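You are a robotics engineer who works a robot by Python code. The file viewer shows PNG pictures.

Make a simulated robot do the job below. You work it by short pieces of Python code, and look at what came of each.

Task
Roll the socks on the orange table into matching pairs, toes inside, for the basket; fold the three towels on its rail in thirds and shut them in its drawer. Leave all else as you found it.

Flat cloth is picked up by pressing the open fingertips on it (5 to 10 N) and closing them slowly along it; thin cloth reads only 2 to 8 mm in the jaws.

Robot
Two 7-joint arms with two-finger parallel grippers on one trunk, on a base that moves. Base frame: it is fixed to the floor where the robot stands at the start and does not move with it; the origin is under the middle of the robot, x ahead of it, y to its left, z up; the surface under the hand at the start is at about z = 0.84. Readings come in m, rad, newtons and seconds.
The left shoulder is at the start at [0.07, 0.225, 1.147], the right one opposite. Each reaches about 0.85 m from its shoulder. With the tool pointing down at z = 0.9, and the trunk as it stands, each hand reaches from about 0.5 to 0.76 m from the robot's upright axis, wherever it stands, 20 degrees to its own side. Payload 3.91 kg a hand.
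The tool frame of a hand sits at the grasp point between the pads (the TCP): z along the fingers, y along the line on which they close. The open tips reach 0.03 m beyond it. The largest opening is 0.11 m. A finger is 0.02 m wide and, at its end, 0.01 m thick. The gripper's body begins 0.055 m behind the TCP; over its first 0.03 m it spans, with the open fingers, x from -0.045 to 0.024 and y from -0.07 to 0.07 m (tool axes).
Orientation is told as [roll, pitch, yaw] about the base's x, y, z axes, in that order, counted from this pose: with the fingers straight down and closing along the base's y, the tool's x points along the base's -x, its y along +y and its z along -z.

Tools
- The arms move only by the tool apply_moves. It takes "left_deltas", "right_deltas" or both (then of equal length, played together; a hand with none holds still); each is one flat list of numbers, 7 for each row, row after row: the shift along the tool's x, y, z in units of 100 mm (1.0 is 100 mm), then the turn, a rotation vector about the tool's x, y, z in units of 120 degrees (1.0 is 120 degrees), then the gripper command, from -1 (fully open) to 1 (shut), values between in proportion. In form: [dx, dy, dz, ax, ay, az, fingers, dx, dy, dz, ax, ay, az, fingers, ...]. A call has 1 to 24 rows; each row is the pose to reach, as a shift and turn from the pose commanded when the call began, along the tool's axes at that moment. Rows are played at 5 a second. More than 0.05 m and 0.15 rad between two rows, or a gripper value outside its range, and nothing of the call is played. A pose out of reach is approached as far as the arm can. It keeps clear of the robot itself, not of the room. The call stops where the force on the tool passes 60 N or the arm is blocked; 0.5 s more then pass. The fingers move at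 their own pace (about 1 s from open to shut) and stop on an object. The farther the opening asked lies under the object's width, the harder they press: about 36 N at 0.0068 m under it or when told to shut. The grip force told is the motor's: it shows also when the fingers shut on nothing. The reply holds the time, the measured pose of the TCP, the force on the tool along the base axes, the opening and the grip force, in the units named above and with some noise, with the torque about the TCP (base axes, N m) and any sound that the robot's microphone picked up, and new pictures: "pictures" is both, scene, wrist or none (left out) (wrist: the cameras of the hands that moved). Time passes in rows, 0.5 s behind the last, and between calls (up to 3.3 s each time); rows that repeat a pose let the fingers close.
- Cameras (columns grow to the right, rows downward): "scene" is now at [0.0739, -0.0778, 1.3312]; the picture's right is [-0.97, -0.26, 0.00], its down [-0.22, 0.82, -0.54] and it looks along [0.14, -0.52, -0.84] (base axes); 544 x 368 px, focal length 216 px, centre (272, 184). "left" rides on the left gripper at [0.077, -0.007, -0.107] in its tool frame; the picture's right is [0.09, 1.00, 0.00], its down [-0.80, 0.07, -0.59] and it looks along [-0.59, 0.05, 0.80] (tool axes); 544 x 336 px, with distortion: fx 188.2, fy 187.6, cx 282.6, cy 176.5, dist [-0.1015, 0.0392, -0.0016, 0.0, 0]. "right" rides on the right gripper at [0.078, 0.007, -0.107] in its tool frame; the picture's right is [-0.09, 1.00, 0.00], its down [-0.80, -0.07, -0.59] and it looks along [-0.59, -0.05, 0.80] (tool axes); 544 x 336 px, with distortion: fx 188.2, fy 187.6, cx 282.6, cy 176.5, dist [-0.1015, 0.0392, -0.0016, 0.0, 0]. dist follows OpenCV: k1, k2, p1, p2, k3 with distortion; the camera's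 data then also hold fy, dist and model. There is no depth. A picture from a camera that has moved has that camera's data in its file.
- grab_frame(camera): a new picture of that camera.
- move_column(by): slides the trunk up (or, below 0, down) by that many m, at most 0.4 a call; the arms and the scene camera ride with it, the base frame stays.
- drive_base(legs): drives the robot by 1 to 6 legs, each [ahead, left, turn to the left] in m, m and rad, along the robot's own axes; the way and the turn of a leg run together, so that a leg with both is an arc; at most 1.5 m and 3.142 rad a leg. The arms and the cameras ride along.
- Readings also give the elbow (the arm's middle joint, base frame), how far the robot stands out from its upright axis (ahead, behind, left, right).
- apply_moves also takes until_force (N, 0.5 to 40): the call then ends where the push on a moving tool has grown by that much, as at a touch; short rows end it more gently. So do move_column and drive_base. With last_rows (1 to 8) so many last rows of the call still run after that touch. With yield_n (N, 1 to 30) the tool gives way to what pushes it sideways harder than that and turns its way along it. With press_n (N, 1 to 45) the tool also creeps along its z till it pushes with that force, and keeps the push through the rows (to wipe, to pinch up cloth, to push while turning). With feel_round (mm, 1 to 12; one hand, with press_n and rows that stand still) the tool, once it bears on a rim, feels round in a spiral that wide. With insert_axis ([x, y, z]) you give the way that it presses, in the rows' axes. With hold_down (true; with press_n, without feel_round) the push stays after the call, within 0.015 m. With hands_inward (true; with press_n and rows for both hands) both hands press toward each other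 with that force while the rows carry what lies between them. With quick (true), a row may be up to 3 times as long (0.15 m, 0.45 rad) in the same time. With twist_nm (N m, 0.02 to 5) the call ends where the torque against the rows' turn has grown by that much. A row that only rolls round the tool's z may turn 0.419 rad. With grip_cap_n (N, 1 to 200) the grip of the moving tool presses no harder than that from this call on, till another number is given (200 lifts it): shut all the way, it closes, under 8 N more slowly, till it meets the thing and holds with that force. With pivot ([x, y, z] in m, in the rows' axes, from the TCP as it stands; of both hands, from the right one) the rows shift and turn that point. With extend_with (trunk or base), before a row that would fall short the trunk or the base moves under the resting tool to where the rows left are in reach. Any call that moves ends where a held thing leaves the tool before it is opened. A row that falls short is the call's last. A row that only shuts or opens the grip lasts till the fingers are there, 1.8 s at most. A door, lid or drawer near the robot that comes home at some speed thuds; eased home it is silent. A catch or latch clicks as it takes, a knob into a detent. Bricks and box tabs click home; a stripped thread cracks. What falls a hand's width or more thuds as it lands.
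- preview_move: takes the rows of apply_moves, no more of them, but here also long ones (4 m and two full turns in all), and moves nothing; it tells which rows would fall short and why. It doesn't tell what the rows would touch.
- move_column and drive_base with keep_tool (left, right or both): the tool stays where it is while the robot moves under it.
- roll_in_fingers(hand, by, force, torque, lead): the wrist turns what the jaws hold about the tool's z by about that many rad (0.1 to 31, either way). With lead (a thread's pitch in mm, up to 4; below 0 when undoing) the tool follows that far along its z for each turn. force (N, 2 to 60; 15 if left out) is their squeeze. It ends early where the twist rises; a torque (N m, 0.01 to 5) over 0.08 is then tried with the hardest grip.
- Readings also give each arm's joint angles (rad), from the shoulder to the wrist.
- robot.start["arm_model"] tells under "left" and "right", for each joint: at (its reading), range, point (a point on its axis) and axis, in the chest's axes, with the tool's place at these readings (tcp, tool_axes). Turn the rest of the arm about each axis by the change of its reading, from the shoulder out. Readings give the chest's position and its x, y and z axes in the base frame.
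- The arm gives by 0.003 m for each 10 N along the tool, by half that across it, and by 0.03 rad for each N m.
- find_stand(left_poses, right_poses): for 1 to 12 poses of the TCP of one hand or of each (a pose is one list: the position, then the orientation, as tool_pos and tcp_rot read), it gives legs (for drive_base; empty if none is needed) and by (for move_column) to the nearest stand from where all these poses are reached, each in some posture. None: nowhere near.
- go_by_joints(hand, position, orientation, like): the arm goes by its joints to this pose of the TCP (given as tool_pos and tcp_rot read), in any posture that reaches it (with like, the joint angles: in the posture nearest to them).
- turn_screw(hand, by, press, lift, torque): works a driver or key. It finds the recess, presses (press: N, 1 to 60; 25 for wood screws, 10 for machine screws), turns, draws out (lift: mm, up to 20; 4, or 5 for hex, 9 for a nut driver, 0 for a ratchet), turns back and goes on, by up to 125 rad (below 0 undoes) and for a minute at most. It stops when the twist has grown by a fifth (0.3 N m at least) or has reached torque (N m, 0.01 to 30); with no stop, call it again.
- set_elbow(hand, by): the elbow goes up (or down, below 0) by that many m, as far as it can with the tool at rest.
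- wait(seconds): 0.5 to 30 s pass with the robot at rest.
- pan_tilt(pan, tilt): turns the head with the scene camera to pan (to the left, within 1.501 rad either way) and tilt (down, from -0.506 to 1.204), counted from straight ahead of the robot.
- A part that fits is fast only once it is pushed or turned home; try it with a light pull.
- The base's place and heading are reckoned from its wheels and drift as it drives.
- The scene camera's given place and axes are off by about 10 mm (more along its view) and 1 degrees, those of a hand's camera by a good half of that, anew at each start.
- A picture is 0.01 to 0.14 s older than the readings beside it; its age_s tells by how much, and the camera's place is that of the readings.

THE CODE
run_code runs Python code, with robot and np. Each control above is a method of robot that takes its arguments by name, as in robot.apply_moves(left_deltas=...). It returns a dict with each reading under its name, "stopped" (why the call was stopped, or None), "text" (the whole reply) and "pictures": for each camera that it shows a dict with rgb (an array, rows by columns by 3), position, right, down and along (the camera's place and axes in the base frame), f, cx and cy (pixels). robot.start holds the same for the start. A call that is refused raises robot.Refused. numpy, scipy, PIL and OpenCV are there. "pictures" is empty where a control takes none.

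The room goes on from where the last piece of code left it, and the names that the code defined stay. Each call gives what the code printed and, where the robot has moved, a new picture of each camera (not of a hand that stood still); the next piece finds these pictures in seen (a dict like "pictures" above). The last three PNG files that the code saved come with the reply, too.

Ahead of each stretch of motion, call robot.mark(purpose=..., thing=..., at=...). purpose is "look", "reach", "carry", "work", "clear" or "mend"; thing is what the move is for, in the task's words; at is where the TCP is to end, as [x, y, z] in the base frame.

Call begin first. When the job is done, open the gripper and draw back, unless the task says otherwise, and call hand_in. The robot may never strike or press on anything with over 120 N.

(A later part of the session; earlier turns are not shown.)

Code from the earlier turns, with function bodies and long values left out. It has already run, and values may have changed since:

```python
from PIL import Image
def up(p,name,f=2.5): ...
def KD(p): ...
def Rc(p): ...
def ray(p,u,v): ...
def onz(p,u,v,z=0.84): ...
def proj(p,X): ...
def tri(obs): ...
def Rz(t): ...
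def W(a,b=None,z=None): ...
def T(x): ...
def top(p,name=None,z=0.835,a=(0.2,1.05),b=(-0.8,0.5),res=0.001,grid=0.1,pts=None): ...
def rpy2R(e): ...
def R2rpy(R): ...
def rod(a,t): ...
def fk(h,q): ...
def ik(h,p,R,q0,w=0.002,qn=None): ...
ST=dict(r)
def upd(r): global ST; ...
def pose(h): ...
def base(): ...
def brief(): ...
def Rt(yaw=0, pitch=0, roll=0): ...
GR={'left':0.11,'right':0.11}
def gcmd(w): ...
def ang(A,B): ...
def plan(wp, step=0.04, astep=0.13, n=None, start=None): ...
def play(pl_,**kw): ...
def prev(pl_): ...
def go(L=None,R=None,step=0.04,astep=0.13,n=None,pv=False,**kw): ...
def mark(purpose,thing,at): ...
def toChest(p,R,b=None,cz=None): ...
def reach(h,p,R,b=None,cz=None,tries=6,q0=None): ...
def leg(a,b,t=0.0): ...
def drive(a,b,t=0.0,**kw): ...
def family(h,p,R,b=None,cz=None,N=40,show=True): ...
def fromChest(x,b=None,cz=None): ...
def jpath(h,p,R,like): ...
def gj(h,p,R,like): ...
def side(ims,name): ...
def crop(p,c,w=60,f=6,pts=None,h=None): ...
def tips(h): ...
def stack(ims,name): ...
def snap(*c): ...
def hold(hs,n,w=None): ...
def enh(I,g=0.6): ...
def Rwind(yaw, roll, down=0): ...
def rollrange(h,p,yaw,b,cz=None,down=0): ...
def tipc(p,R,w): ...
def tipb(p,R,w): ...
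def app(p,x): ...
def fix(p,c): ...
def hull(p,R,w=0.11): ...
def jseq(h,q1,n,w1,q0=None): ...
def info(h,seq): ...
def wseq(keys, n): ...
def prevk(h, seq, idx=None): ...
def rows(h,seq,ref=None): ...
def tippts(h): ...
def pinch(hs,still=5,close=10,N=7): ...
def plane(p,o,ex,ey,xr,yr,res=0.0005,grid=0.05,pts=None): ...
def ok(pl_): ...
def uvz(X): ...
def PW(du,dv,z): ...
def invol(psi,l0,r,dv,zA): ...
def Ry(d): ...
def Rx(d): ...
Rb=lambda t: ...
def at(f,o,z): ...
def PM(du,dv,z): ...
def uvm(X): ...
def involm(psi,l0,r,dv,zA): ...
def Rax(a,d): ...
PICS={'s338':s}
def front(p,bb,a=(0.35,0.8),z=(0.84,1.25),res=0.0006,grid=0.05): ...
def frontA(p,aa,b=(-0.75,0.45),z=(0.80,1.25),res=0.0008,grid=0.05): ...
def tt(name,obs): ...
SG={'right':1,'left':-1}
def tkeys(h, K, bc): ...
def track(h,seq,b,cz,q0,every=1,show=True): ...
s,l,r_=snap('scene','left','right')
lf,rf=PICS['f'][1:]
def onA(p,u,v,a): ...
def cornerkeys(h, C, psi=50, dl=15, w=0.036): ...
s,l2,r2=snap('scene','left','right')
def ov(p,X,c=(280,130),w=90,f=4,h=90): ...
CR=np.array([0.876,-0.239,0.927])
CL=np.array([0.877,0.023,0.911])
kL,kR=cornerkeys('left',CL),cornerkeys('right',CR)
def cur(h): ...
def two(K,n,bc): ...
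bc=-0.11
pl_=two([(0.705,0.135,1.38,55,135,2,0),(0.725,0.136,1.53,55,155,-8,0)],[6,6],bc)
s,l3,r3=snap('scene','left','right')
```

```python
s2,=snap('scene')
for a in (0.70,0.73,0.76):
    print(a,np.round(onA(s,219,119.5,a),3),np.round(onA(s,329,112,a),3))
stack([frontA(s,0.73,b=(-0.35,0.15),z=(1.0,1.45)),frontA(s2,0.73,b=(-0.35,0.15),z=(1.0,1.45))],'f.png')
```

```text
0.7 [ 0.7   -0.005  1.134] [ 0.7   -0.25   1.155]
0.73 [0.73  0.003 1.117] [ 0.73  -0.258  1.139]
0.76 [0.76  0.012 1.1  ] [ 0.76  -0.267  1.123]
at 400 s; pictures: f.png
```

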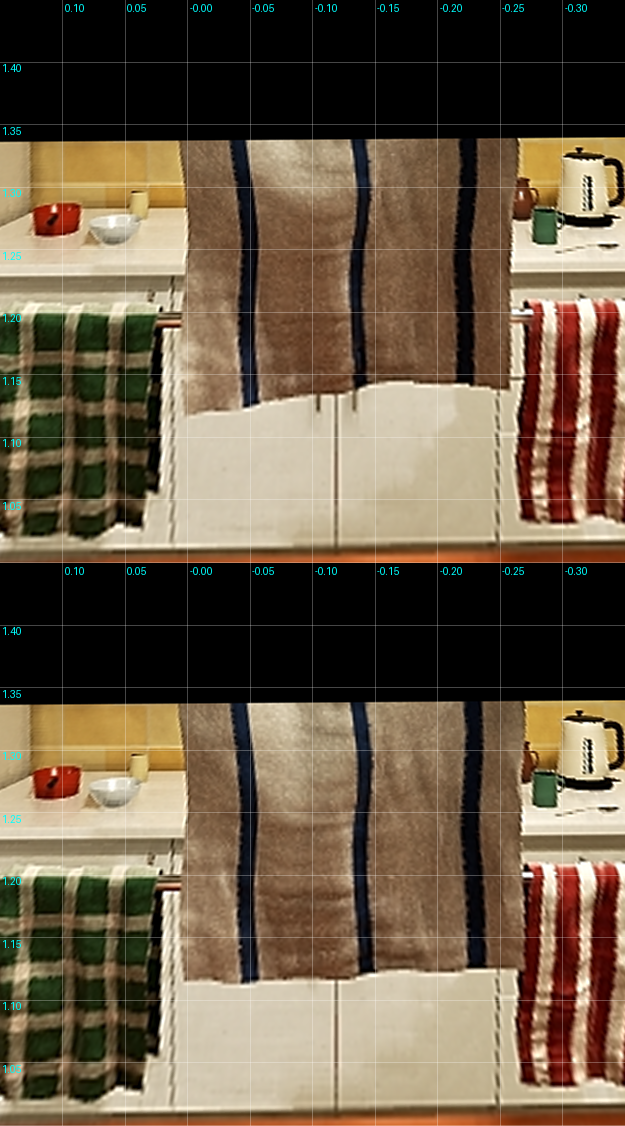

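```python
pl_=two([(0.755,0.137,1.33,57,160,0,0),(0.735,0.137,1.255,60,160,5,0),(0.59,0.137,1.12,65,152,15,0),(0.445,0.137,1.0,70,148,25,0)],[6,3,6,7],bc)
info('left',pl_['left']);info('right',pl_['right'])
if ok(pl_):
    mark('carry','white towel with blue stripes',(0.445,-0.247,1.0)); play(pl_); brief()
s,l3,r3=snap('scene','left','right')
Image.fromarray(s['rgb']).resize((1088,736),Image.BICUBIC).save('s.png')
top(s,'t.png',z=0.845,a=(0.3,0.9),b=(-0.45,0.25),grid=0.05)
```

```text
left 22 max step 0.039 max turn 0.042 lowest 0.943
right 22 max step 0.039 max turn 0.042 lowest 0.943
t 405.6 stopped None base [ 0.1008 -0.1203 -0.006 ] chest z 1.1979
left [0.4449 0.0268 0.9998] rpy [  48.3  -50.3 -125.6] F [-0.1 -0.1 -0.2] open 0.0019 grip 35.9 q [1.246, 1.792, -1.651, 2.485, -0.309, 0.368, 0.499] elb [0.13 0.4  1.21]
right [ 0.4443 -0.2475  1.0009] rpy [-48.4 -50.2 125.9] F [ 2.1 -0.8 -3.2] open 0.0019 grip 35.9 q [0.944, 1.73, -1.37, 2.503, -0.246, 0.3, 0.536] elb [ 0.15 -0.64  1.22]
  >> left joints allow a turn about the tool's z of: [3.491, -2.443]
  >> right joints allow a turn about the tool's z of: [2.443, -3.491]
at 406 s; pictures: scene, right, left, s.png, t.png
```

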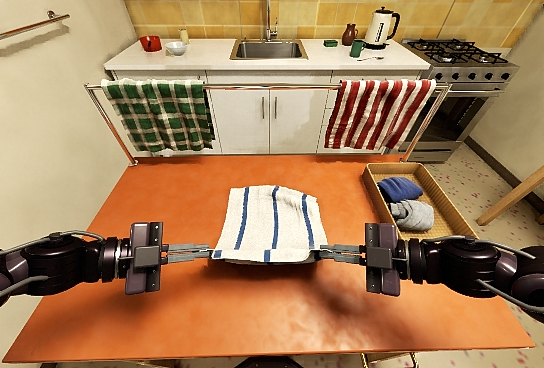

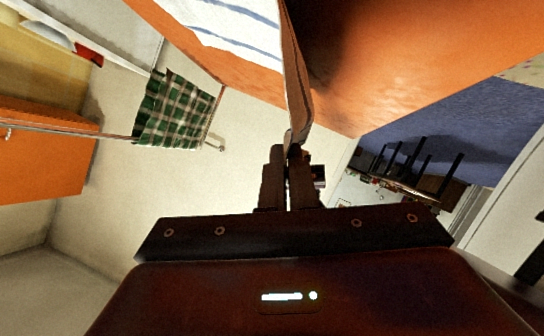

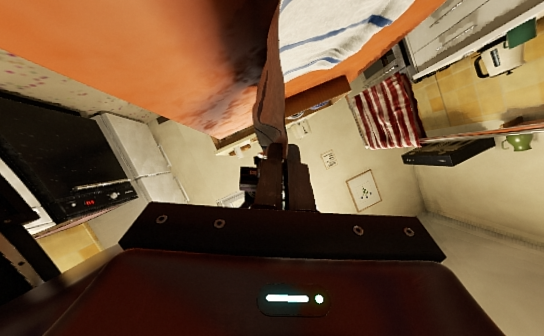

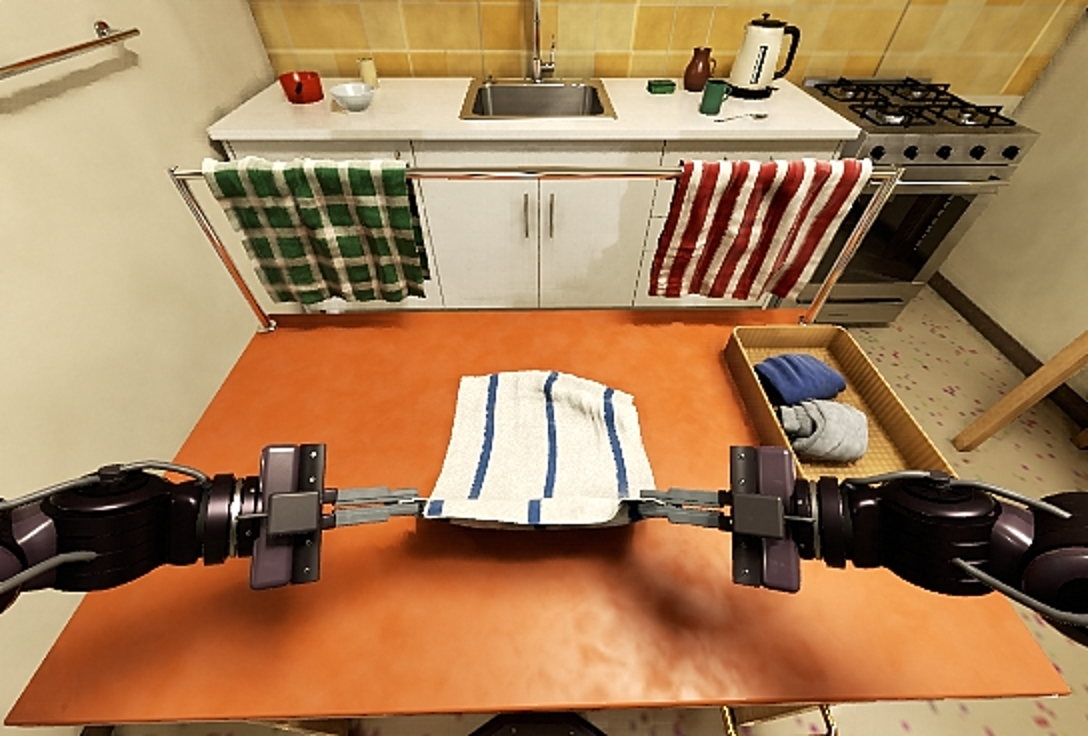

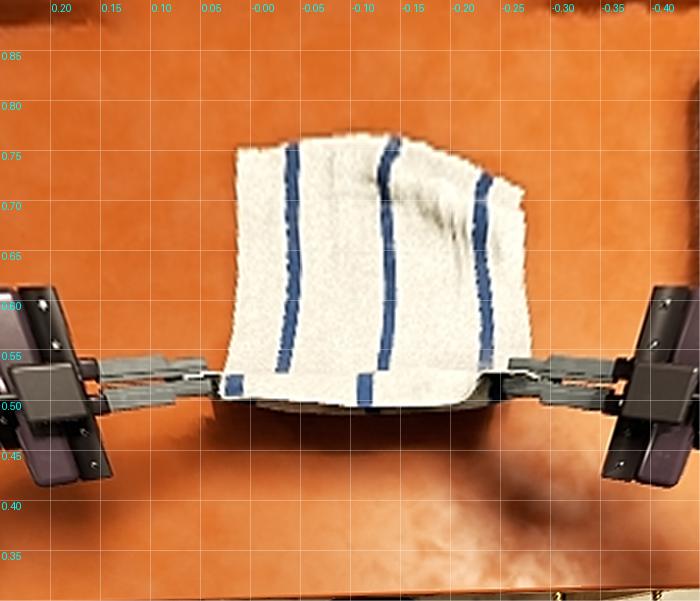

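```python
side([crop(l3,(350,50),70,5,h=50),crop(r3,(215,50),70,5,h=50),crop(s,(280,205),50,7,h=30)],'w.png')
mark('work','white towel with blue stripes',(0.335,-0.247,1.0))
drive(-0.01,-0.12);brief()
s,l3,r3=snap('scene','left','right')
top(s,'t.png',z=0.845,a=(0.25,0.85),b=(-0.45,0.25),grid=0.05)
side([crop(l3,(350,50),70,5,h=50),crop(r3,(215,50),70,5,h=50),crop(s,(280,205),50,7,h=30)],'w2.png')
```

```text
t 407.5 stopped None base [-0.0097 -0.1217  0.009 ] chest z 1.1979
left [0.3336 0.0292 0.9998] rpy [  48.3  -50.3 -125.2] F [-1.2 -0.8 -1.7] open 0.0019 grip 36.3 q [1.246, 1.791, -1.651, 2.484, -0.309, 0.368, 0.499] elb [0.02 0.4  1.21]
right [ 0.3351 -0.2449  1.0012] rpy [-48.3 -50.2 126.2] F [ 2.2 -1.2 -3. ] open 0.0019 grip 36.6 q [0.944, 1.726, -1.368, 2.501, -0.248, 0.298, 0.538] elb [ 0.04 -0.64  1.22]
at 408 s; pictures: scene, right, left, t.png
```

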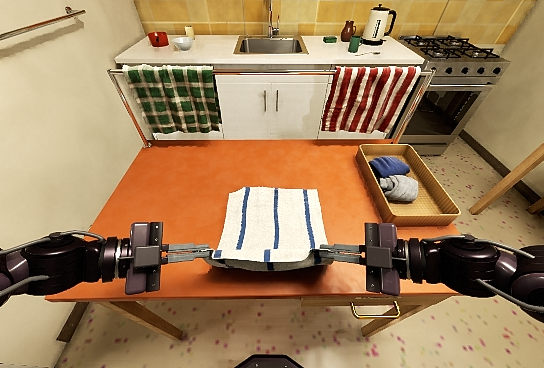

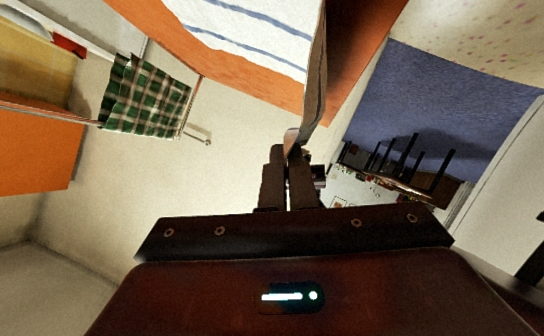

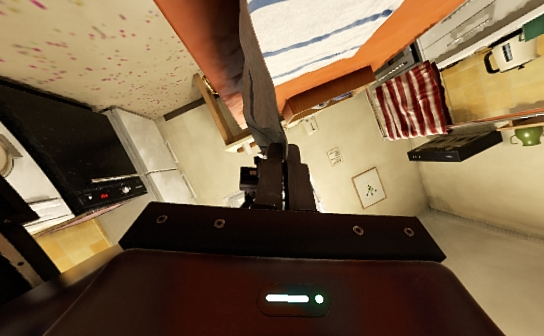

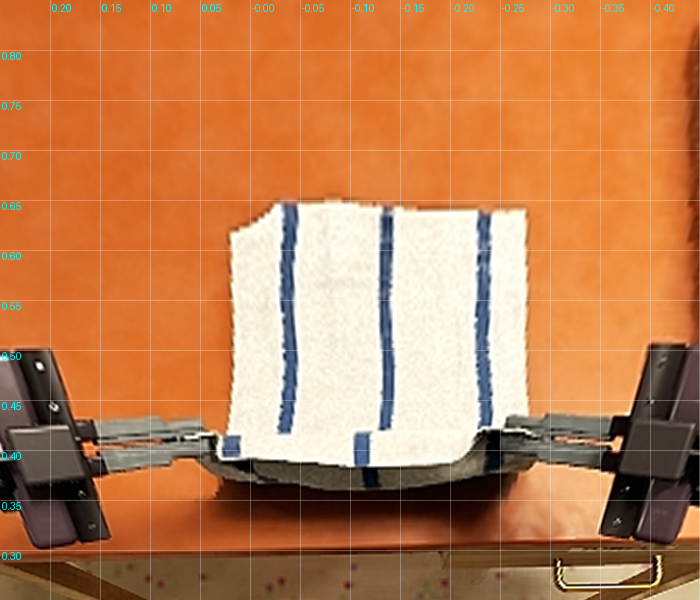

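```python
side([crop(l3,(365,35),45,7,h=35),crop(r3,(195,35),45,7,h=35),crop(s,(240,195),20,12,h=20)],'w.png')
side([top(l3,z=0.845,a=(0.25,0.75),b=(-0.35,0.15),grid=0.05),top(r3,z=0.845,a=(0.25,0.75),b=(-0.35,0.15),grid=0.05)],'t.png')
Image.open('w2.png').save('w3.png')
```

```text
at 408 s; pictures: w.png, t.png
```

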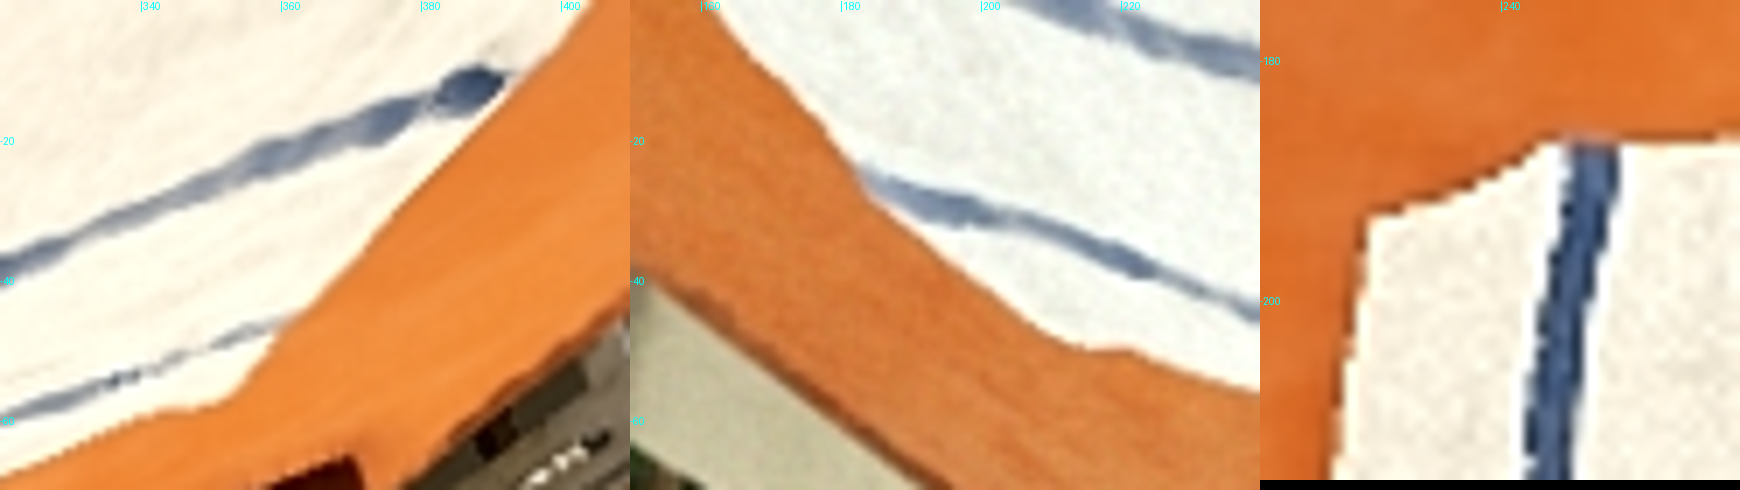

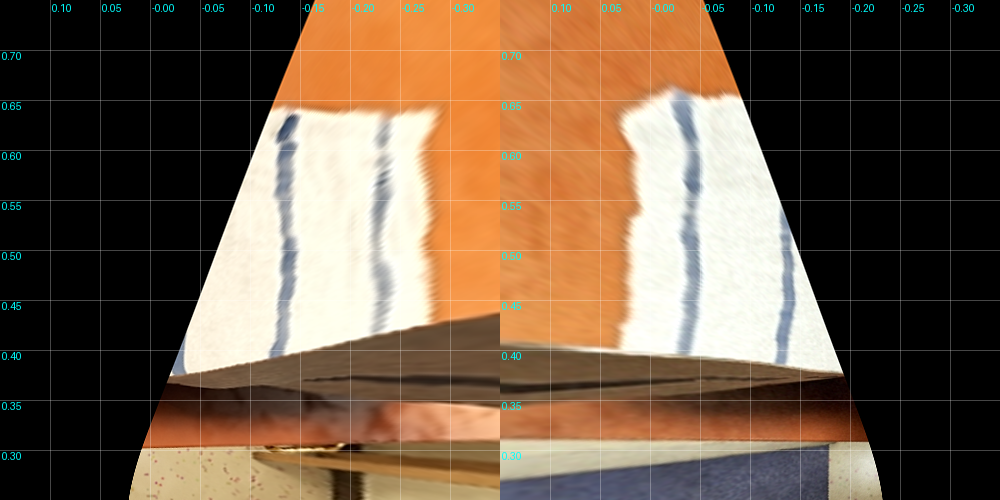

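```python
bc=-0.118
K=[(0.385,0.137,0.993,70,185,32,0),(0.435,0.137,0.955,70,222,40,0),(0.462,0.137,0.905,70,248,45,0),(0.467,0.137,0.883,70,258,45,0)]
pl_=two(K,[5,5,4,2],bc)
info('left',pl_['left']);info('right',pl_['right'])
if ok(pl_):
    mark('work','white towel with blue stripes',(0.467,-0.255,0.883)); play(pl_); brief()
s,l3,r3=snap('scene','left','right')
top(s,'t.png',z=0.848,a=(0.25,0.75),b=(-0.45,0.25),res=0.0007,grid=0.05)
```

```text
left 16 max step 0.015 max turn 0.132 lowest 0.853
right 16 max step 0.015 max turn 0.132 lowest 0.853
t 411.3 stopped None base [-0.0096 -0.1216  0.009 ] chest z 1.1977
left [0.4671 0.0186 0.883 ] rpy [-44.2  -8.5  11.5] F [-1.4  1.5 -1.3] open 0.0019 grip 35.9 q [1.215, 1.162, -1.566, 1.944, -0.628, 0.136, 2.416] elb [0.19 0.37 1.15]
right [ 0.4675 -0.2547  0.8831] rpy [ 44.3  -8.6 -11.7] F [ 1.  -2.2 -1.9] open 0.0019 grip 36.0 q [0.981, 1.15, -1.286, 1.943, -0.724, 0.094, 2.37] elb [ 0.18 -0.61  1.12]
  >> left joints allow a turn about the tool's z of: [5.585, -0.524]
  >> right joints allow a turn about the tool's z of: [0.698, -5.411]
at 411 s; pictures: scene, right, left, t.png
```

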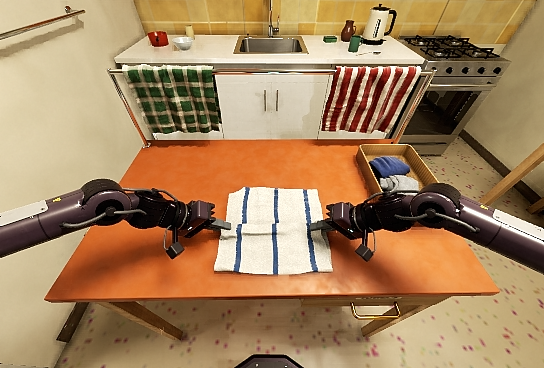

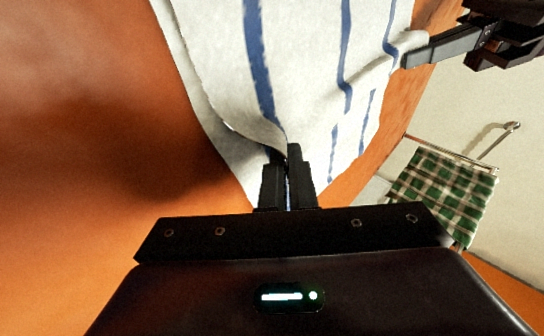

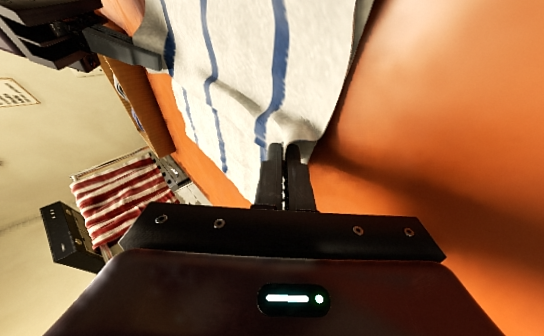

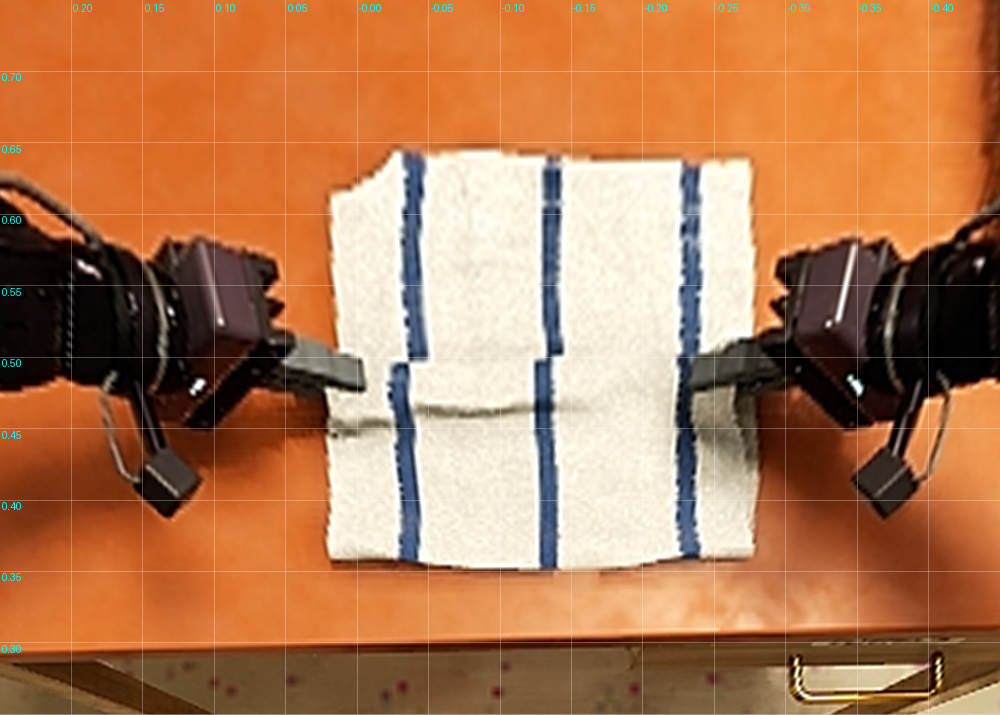

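```python
def release_keys(h,w=0.018):
    p,ps,ro,dl,g=cur(h);z=Rwind(ps,0,dl)[:,2];s=SG[h]
    out=np.array([0,-s,0])
    return [(p,ps,ro,dl,g),(p+[0,0,0.003],ps,ro,dl,w),(p+[0,0,0.003]-0.03*z+0.015*out,ps,ro,dl,w+0.004)]
P={}
for h,b_,a_ in (('left',-0.028,0.618),('right',-0.24,0.614)):
    s_=SG[h];k=release_keys(h)
    k+=[(np.array([0.53,k[2][0][1],0.955]),s_*80,s_*220,68,0.03),(np.array([a_,b_,0.915]),s_*90,s_*180,90,0.036)]
    P[h]=wseq(k,[3,3,7,7]);info(h,P[h])
if ok(P):
    mark('clear','white towel with blue stripes',P['right'][5][0]); play({h:q[:6] for h,q in P.items()})
    mark('reach','white towel with blue stripes',(0.614,-0.24,0.874)); play({h:q[6:] for h,q in P.items()}); brief()
s,l3,r3=snap('scene','left','right')
side([top(s,z=0.848,a=(0.3,0.7),b=(-0.35,0.1),res=0.0008,grid=0.05),top(l3,z=0.845,a=(0.3,0.7),b=(-0.35,0.1),res=0.0008,grid=0.05),top(r3,z=0.845,a=(0.3,0.7),b=(-0.35,0.1),res=0.0008,grid=0.05)],'t.png')
```

```text
left 20 max step 0.025 max turn 0.136 lowest 0.85
right 20 max step 0.02 max turn 0.136 lowest 0.85
t 418.0 stopped None base [-0.0096 -0.1216  0.009 ] chest z 1.1978
left [ 0.6186 -0.0281  0.9164] rpy [  0.4  -0.4 -90.2] F [-0.3  1.7 -1.5] open 0.0352 grip 0.1 q [1.768, 0.068, -2.149, 0.885, -1.227, 0.499, 0.846] elb [0.36 0.11 1.25]
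right [ 0.615  -0.24    0.9159] rpy [-0.1 -0.3 90.2] F [ 1.1 -1.2  0.1] open 0.0369 grip 0.0 q [1.775, 0.166, -2.119, 0.96, -1.244, 0.454, 0.817] elb [ 0.36 -0.38  1.25]
  >> left joints allow a turn about the tool's z of: [4.189, -2.269]
  >> right joints allow a turn about the tool's z of: [2.269, -4.014]
at 418 s; pictures: scene, right, left, t.png
```

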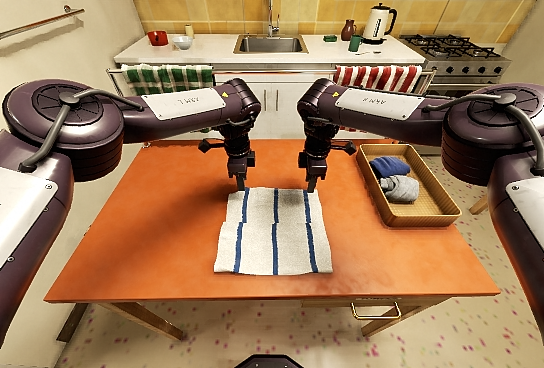

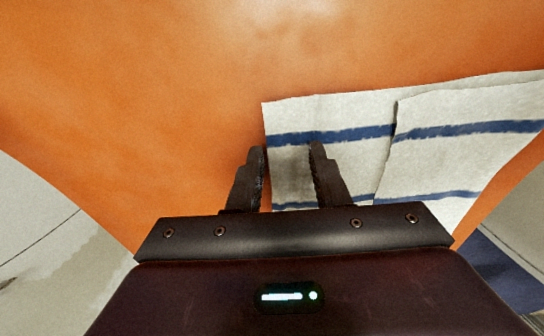

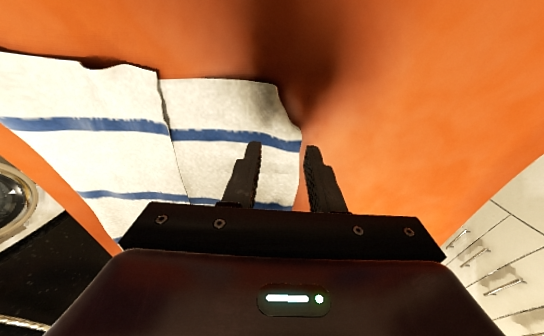

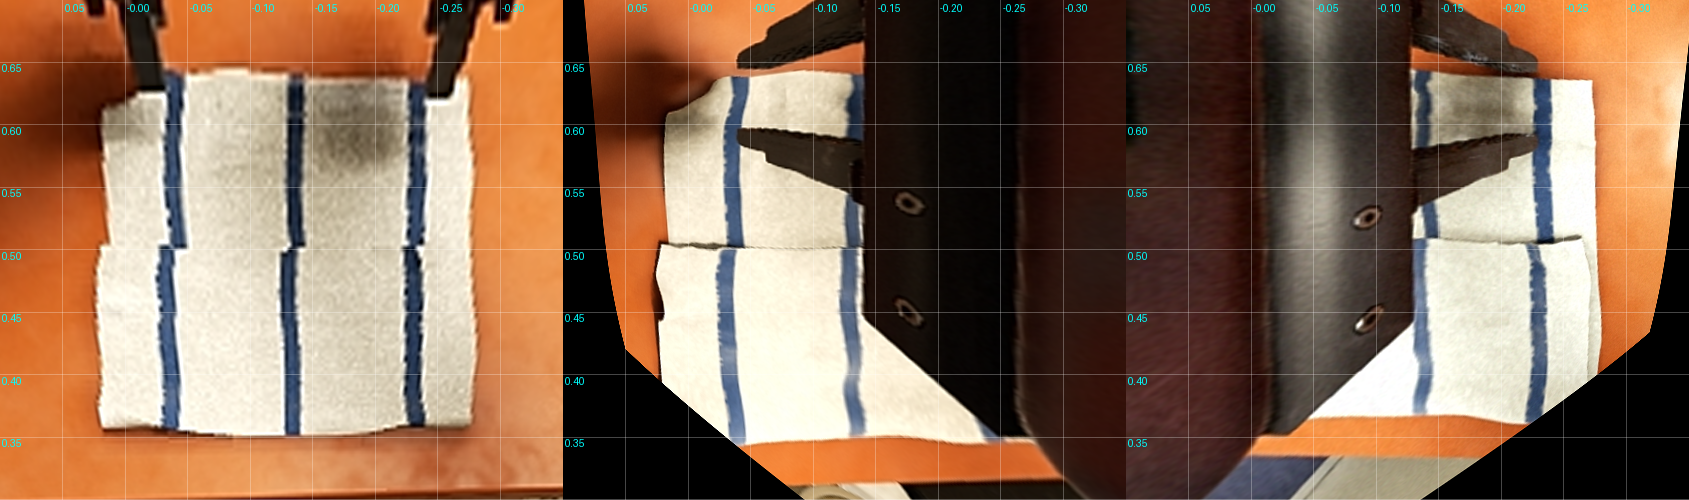

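```python
RL0,RR0=Rt(270),Rt(90)
pl_=plan({'left':[((0.613,-0.028,0.882),RL0,0.036)],'right':[((0.613,-0.24,0.882),RR0,0.036)]},n=[2])
test=plan({'left':[((0.613,-0.028,0.875),RL0,0.0),((0.52,-0.028,0.975),Ry(-15)@RL0,0),((0.40,-0.028,0.89),Ry(-35)@RL0,0)],'right':[((0.613,-0.24,0.875),RR0,0.0),((0.52,-0.24,0.975),Ry(-15)@RR0,0),((0.40,-0.24,0.89),Ry(-35)@RR0,0)]},n=[2,6,6])
prev(test)
play(pl_)
mark('work','white towel with blue stripes',(0.613,-0.24,0.874))
pinch(['left','right'],still=4,close=9);brief()
s,l3,r3=snap('scene','left','right')
side([crop(l3,(283,150),70,5),crop(r3,(283,150),70,5)],'w.png')
```

```text
14 rows; every row is in reach
t 427.4 stopped None base [-0.0096 -0.1216  0.009 ] chest z 1.1979
left [ 0.613  -0.028   0.8719] rpy [  0.    0.  -89.7] F [0.6 0.7 7. ] open 0.0029 grip 15.6 q [1.677, 0.051, -2.159, 0.843, -1.18, 0.457, 0.855] elb [0.36 0.11 1.22]
right [ 0.6126 -0.2398  0.8713] rpy [ 0.  -0.2 89.8] F [-1.3 -3.2  6.9] open 0.0027 grip 14.1 q [1.681, 0.145, -2.131, 0.906, -1.189, 0.414, 0.819] elb [ 0.36 -0.37  1.22]
  >> left joints allow a turn about the tool's z of: [4.189, -2.443]
  >> right joints allow a turn about the tool's z of: [2.443, -4.014]
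at 427 s; pictures: scene, right, left, w.png
```

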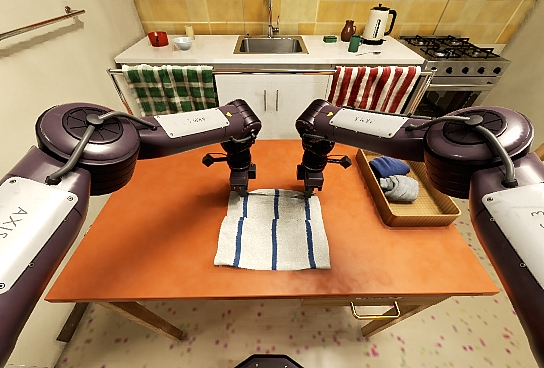

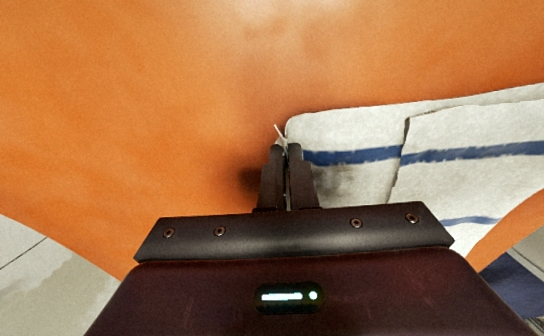

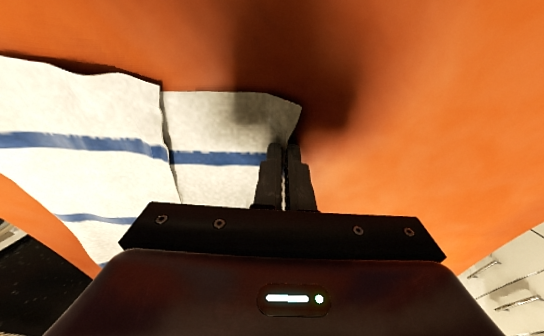

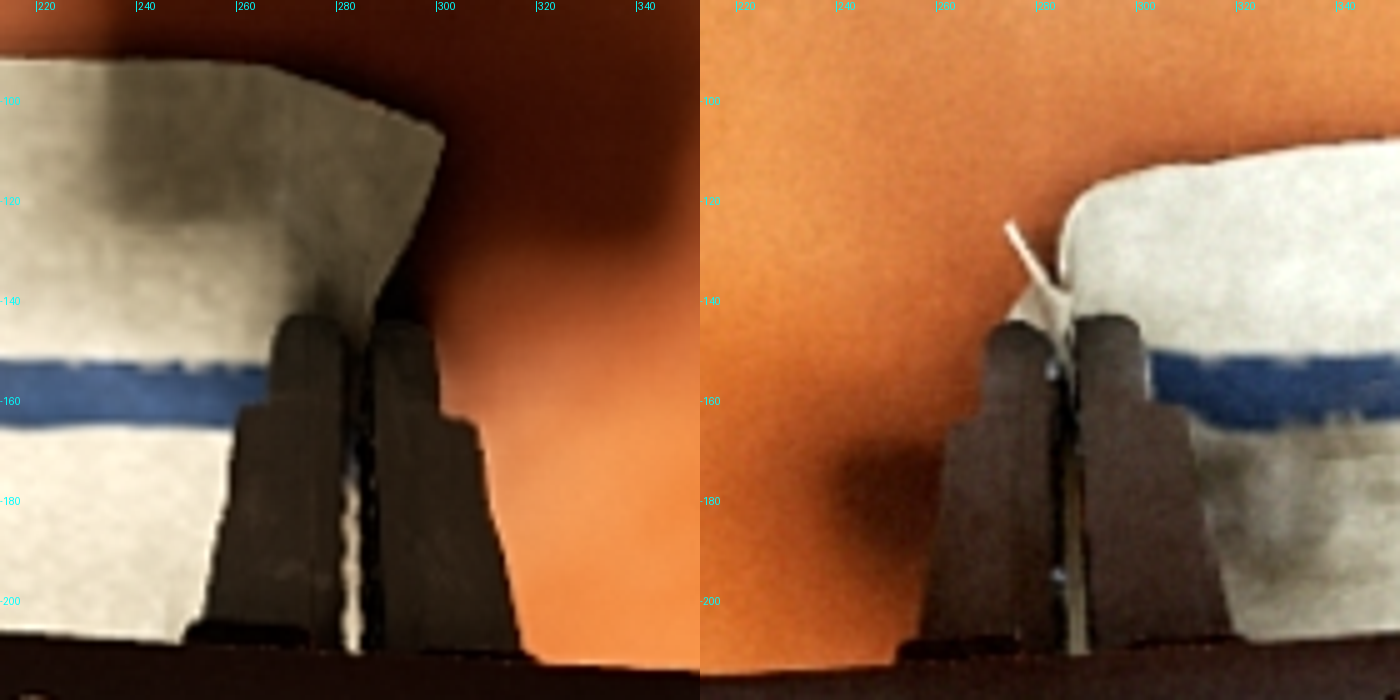

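```python
def arc2(bL,bR,tips,tilts,w):
    o={}
    for h,b_,R0 in (('left',bL,Rt(270)),('right',bR,Rt(90))):
        o[h]=[]
        for (a_,z_),t,g in zip(tips,tilts,w):
            R=Ry(-t)@R0;o[h].append((np.array([a_,b_,z_])-0.03*R[:,2],R,g))
    return o
wp=arc2(-0.028,-0.24,[(0.607,0.865),(0.578,0.912),(0.518,0.937),(0.458,0.912),(0.432,0.864)],[0,5,15,27,35],[0]*5)
pl_=plan(wp,n=[2,3,3,3,4]);info('left',pl_['left'])
if ok(pl_):
    mark('work','white towel with blue stripes',wp['right'][-1][0]); play(pl_); brief()
s,l3,r3=snap('scene','left','right')
top(s,'t.png',z=0.85,a=(0.3,0.7),b=(-0.35,0.1),res=0.0007,grid=0.05)
side([crop(l3,(300,150),100,4),crop(r3,(266,150),100,4)],'w.png')
```

```text
left 15 max step 0.027 max turn 0.07 lowest 0.853
t 431.6 stopped None base [-0.0096 -0.1216  0.009 ] chest z 1.1977
left [ 0.4145 -0.0269  0.8846] rpy [ 34.6   0.  -90. ] F [ 0.3  0.4 -0.7] open 0.0027 grip 15.5 q [1.801, 0.429, -2.122, 2.22, -1.182, -0.695, 1.745] elb [0.34 0.22 1.25]
right [ 0.4147 -0.2402  0.8847] rpy [-34.9   0.2  89.9] F [ 1.5 -3.3 -0.9] open 0.0025 grip 13.7 q [1.787, 0.567, -2.129, 2.265, -1.157, -0.742, 1.639] elb [ 0.32 -0.49  1.24]
  >> left joints allow a turn about the tool's z of: [5.061, -1.396]
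  >> right joints allow a turn about the tool's z of: [1.571, -4.887]
at 432 s; pictures: scene, right, left, t.png, w.png
```

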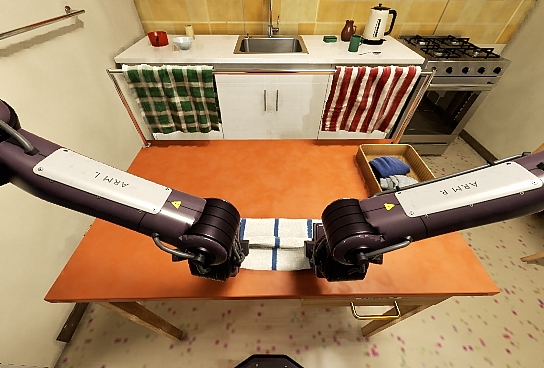

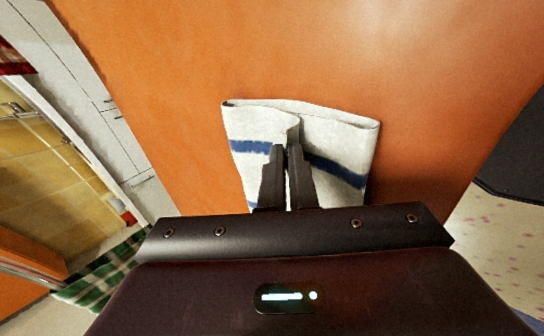

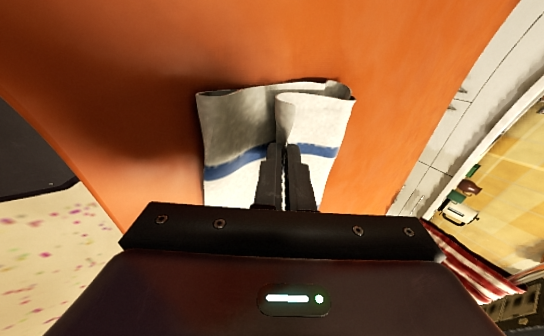

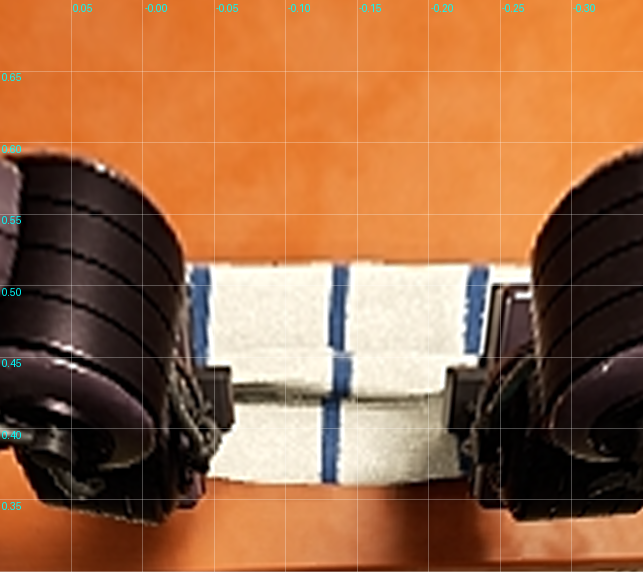

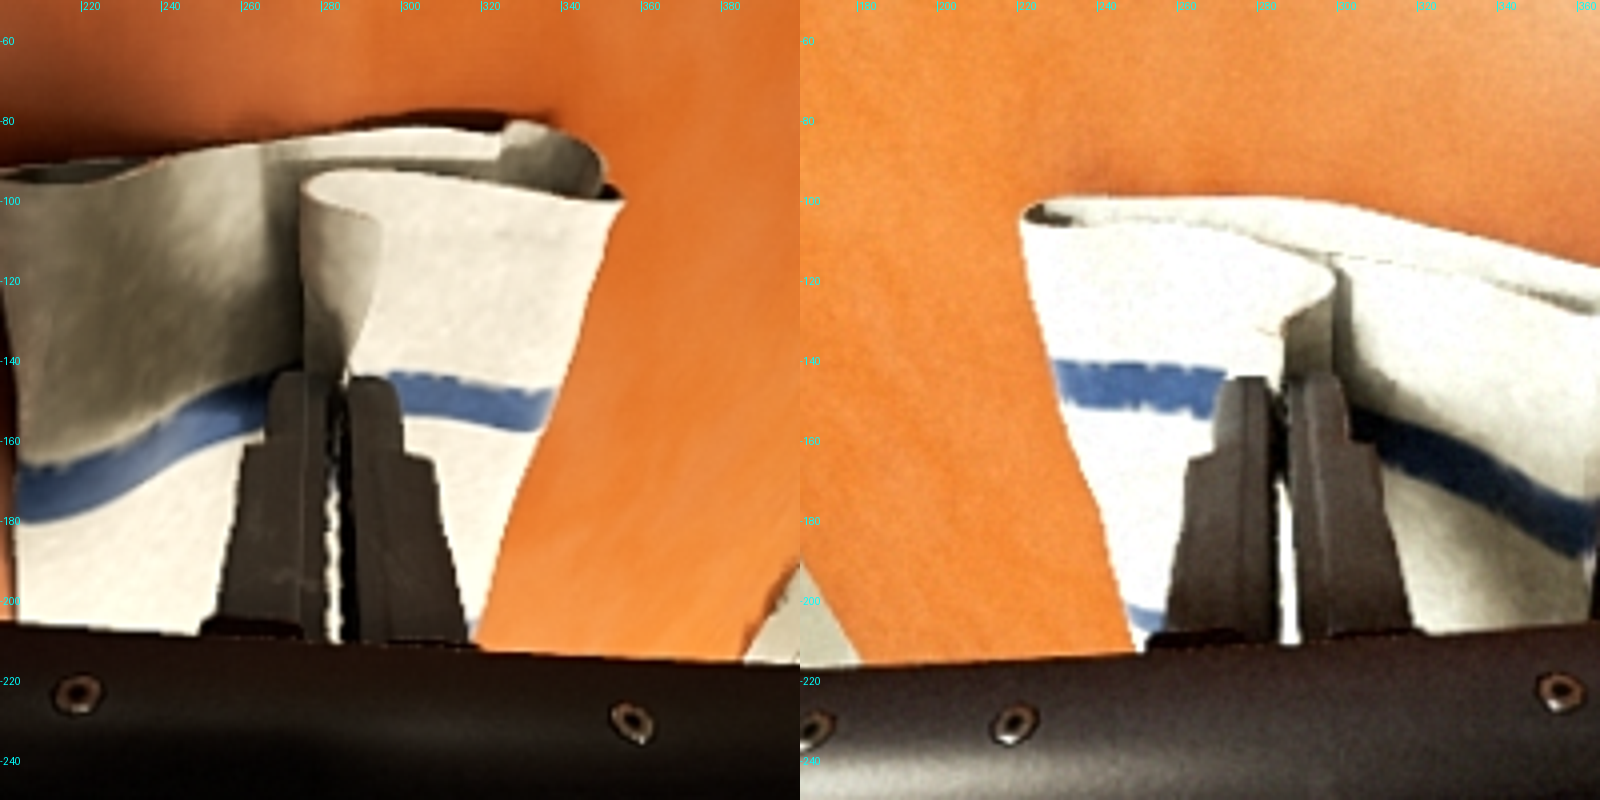

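```python
wp=arc2(-0.027,-0.24,[(0.43,0.863),(0.415,0.859),(0.372,0.858),(0.355,0.885)],[30,18,10,10],[0.016,0.018,0.018,0.02])
wp['left'].append(((0.42,0.06,1.0),Rwind(-70,-120,60),0.03));wp['right'].append(((0.42,-0.30,1.0),Rwind(70,120,60),0.03))
pl_=plan(wp,n=[3,3,5,2,6]);info('left',pl_['left']);info('right',pl_['right'])
if ok(pl_):
    mark('work','white towel with blue stripes',wp['right'][2][0]); play({h:q[:13] for h,q in pl_.items()})
    PICS['h']=snap('left','right')
    mark('clear','white towel with blue stripes',wp['right'][-1][0]); play({h:q[13:] for h,q in pl_.items()}); brief()
s,l3,r3=snap('scene','left','right')
top(s,'t.png',z=0.85,a=(0.3,0.7),b=(-0.35,0.1),res=0.0007,grid=0.05)
side([crop(PICS['h'][0],(330,150),100,4),crop(PICS['h'][1],(236,150),100,4)],'w.png')
```

```text
left 20 max step 0.032 max turn 0.116 lowest 0.853
right 20 max step 0.029 max turn 0.116 lowest 0.853
t 437.2 stopped None base [-0.0096 -0.1216  0.009 ] chest z 1.1976
left [0.4212 0.0589 0.9991] rpy [  26.6  -14.5 -133.6] F [-0.5 -0.5 -1.4] open 0.0296 grip 0.1 q [1.997, 1.251, -1.93, 2.187, -1.014, 0.269, 0.316] elb [0.16 0.39 1.24]
right [ 0.4205 -0.3     1.0004] rpy [-26.5 -14.5 133.7] F [ 0.6 -1.3 -1.2] open 0.03 grip 0.0 q [1.991, 1.267, -1.918, 2.192, -1.028, 0.271, 0.311] elb [ 0.16 -0.62  1.24]
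  >> left joints allow a turn about the tool's z of: [3.316, -2.618]
  >> right joints allow a turn about the tool's z of: [2.618, -3.316]
at 437 s; pictures: scene, right, left, t.png, w.png
```

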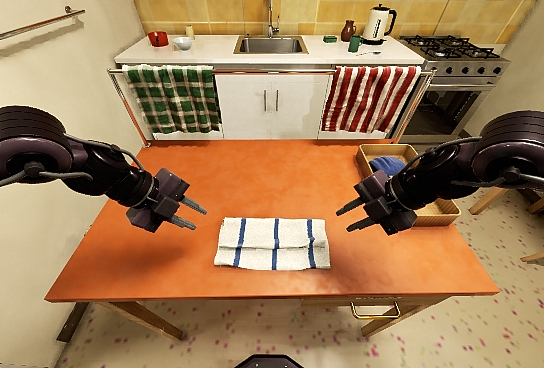

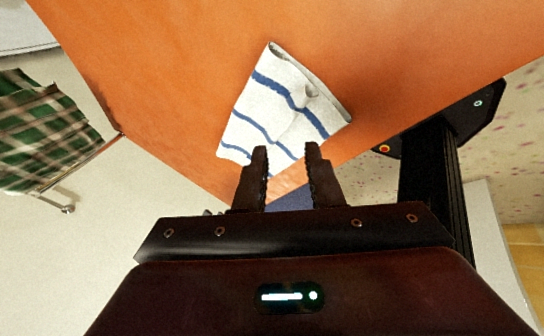

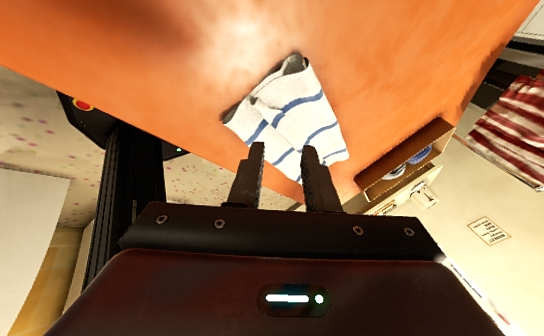

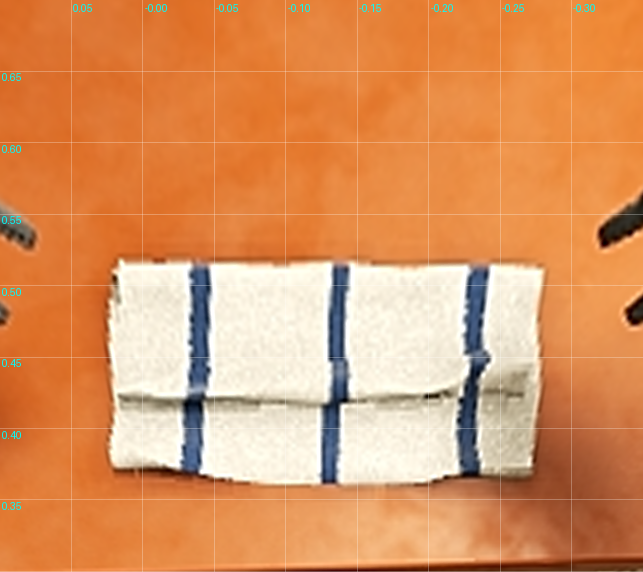

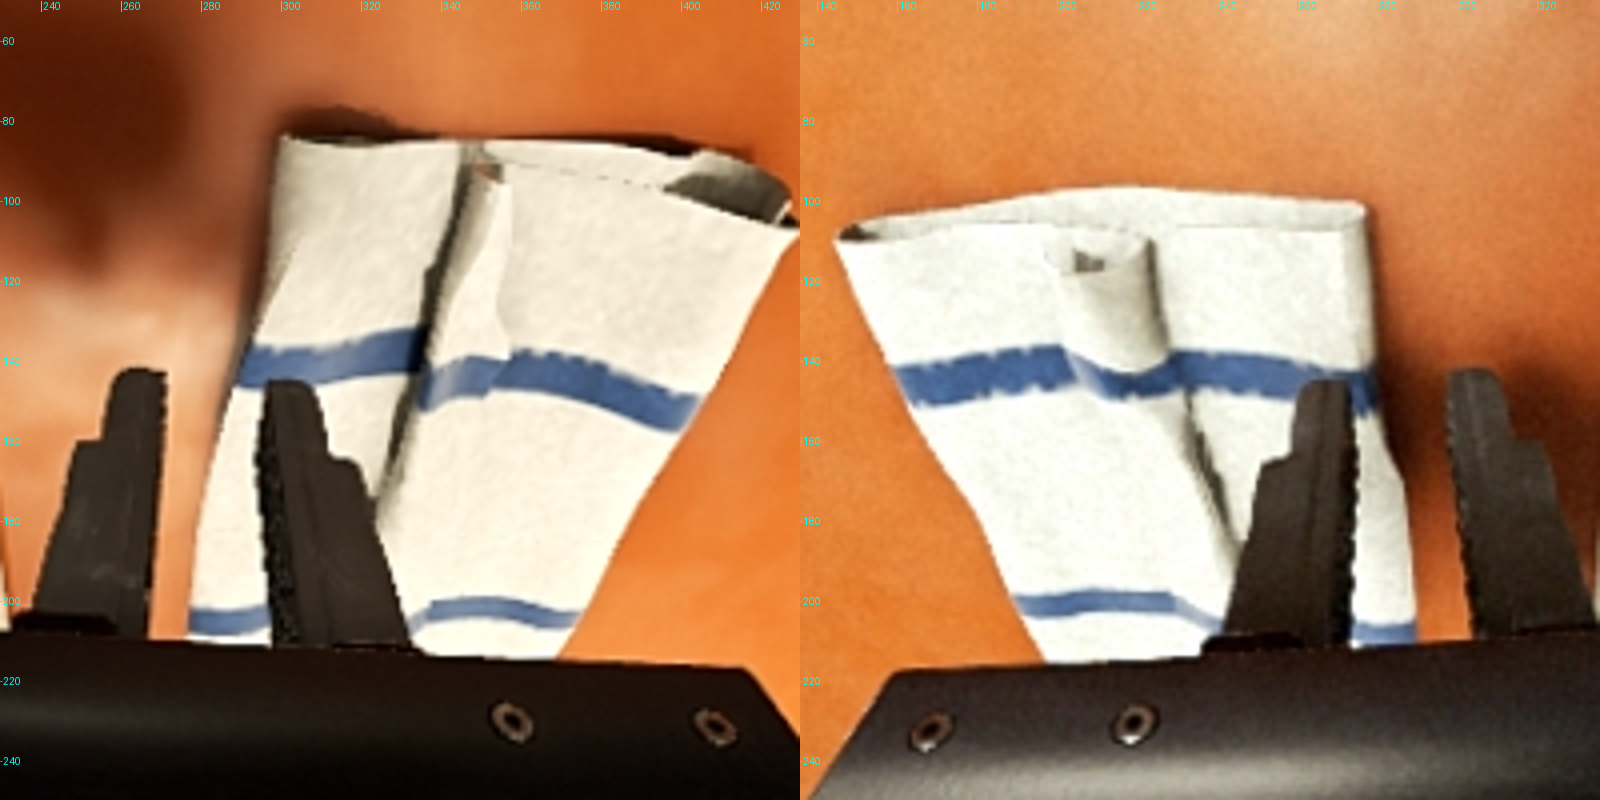

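```python
side([crop(l3,(120,190),110,3,h=130),crop(r3,(435,190),100,3,h=130)],'w.png')
def onB(p,u,v,b):
    o=T(p['position']);d=T(ray(p,u,v));return o+d*(b-o[1])/d[1]
for uv in [(107,125),(163,137),(90,250),(166,200)]: print('L',uv,[np.round(onB(l3,*uv,b_),3).tolist() for b_ in (-0.06,-0.12,-0.18)])
for uv in [(402,130),(447,118),(398,200),(470,230)]: print('R',uv,[np.round(onB(r3,*uv,b_),3).tolist() for b_ in (-0.06,-0.12,-0.18)])
for ba in (0.10,0.13):
  for cz in (1.12,1.2):
    for t in (0,8):
        q,e=reach('right',np.array([0.80,-0.23,0.872]),Ry(-t)@Rt(90),b=np.array([ba,-0.12,0]),cz=cz,tries=1,q0=[1.68,0.15,-2.13,0.9,-1.19,0.41,0.82]);print(ba,cz,t,np.round(q,2),round(e,4))
```

```text
L (107, 125) [[-0.287, -0.06, 0.042], [-0.481, -0.12, -0.229], [-0.675, -0.18, -0.5]]
L (163, 137) [[0.133, -0.06, 0.569], [0.049, -0.12, 0.437], [-0.034, -0.18, 0.305]]
L (90, 250) [[-0.24, -0.06, 0.724], [-0.421, -0.12, 0.633], [-0.603, -0.18, 0.542]]
L (166, 200) [[0.124, -0.06, 0.786], [0.038, -0.12, 0.711], [-0.048, -0.18, 0.637]]
R (402, 130) [[0.01, -0.06, 0.303], [0.086, -0.12, 0.436], [0.162, -0.18, 0.569]]
R (447, 118) [[-0.395, -0.06, -0.26], [-0.249, -0.12, -0.029], [-0.103, -0.18, 0.201]]
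R (398, 200) [[-0.01, -0.06, 0.661], [0.069, -0.12, 0.732], [0.149, -0.18, 0.803]]
R (470, 230) [[-0.493, -0.06, 0.495], [-0.33, -0.12, 0.595], [-0.167, -0.18, 0.695]]
0.1 1.12 0 [ 1.71 -0.15 -2.54  0.4  -1.14  0.93  0.73] 0.0227
0.1 1.12 8 [ 1.74 -0.11 -2.47  0.5  -1.05  0.79  0.82] 0.0
0.1 1.2 0 [ 1.55 -0.16 -2.54  0.34 -1.02  0.86  0.79] 0.0251
0.1 1.2 8 [ 1.56 -0.15 -2.54  0.37 -0.93  0.76  0.87] 0.0
0.13 1.12 0 [ 1.72 -0.16 -2.54  0.43 -1.2   0.95  0.71] 0.0014
0.13 1.12 8 [ 1.78  0.06 -2.15  0.77 -1.2   0.46  0.77] 0.0
0.13 1.2 0 [ 1.55 -0.17 -2.54  0.36 -1.08  0.87  0.77] 0.0034
0.13 1.2 8 [ 1.63  0.04 -2.19  0.7  -1.08  0.41  0.79] 0.0
at 437 s; pictures: w.png
```

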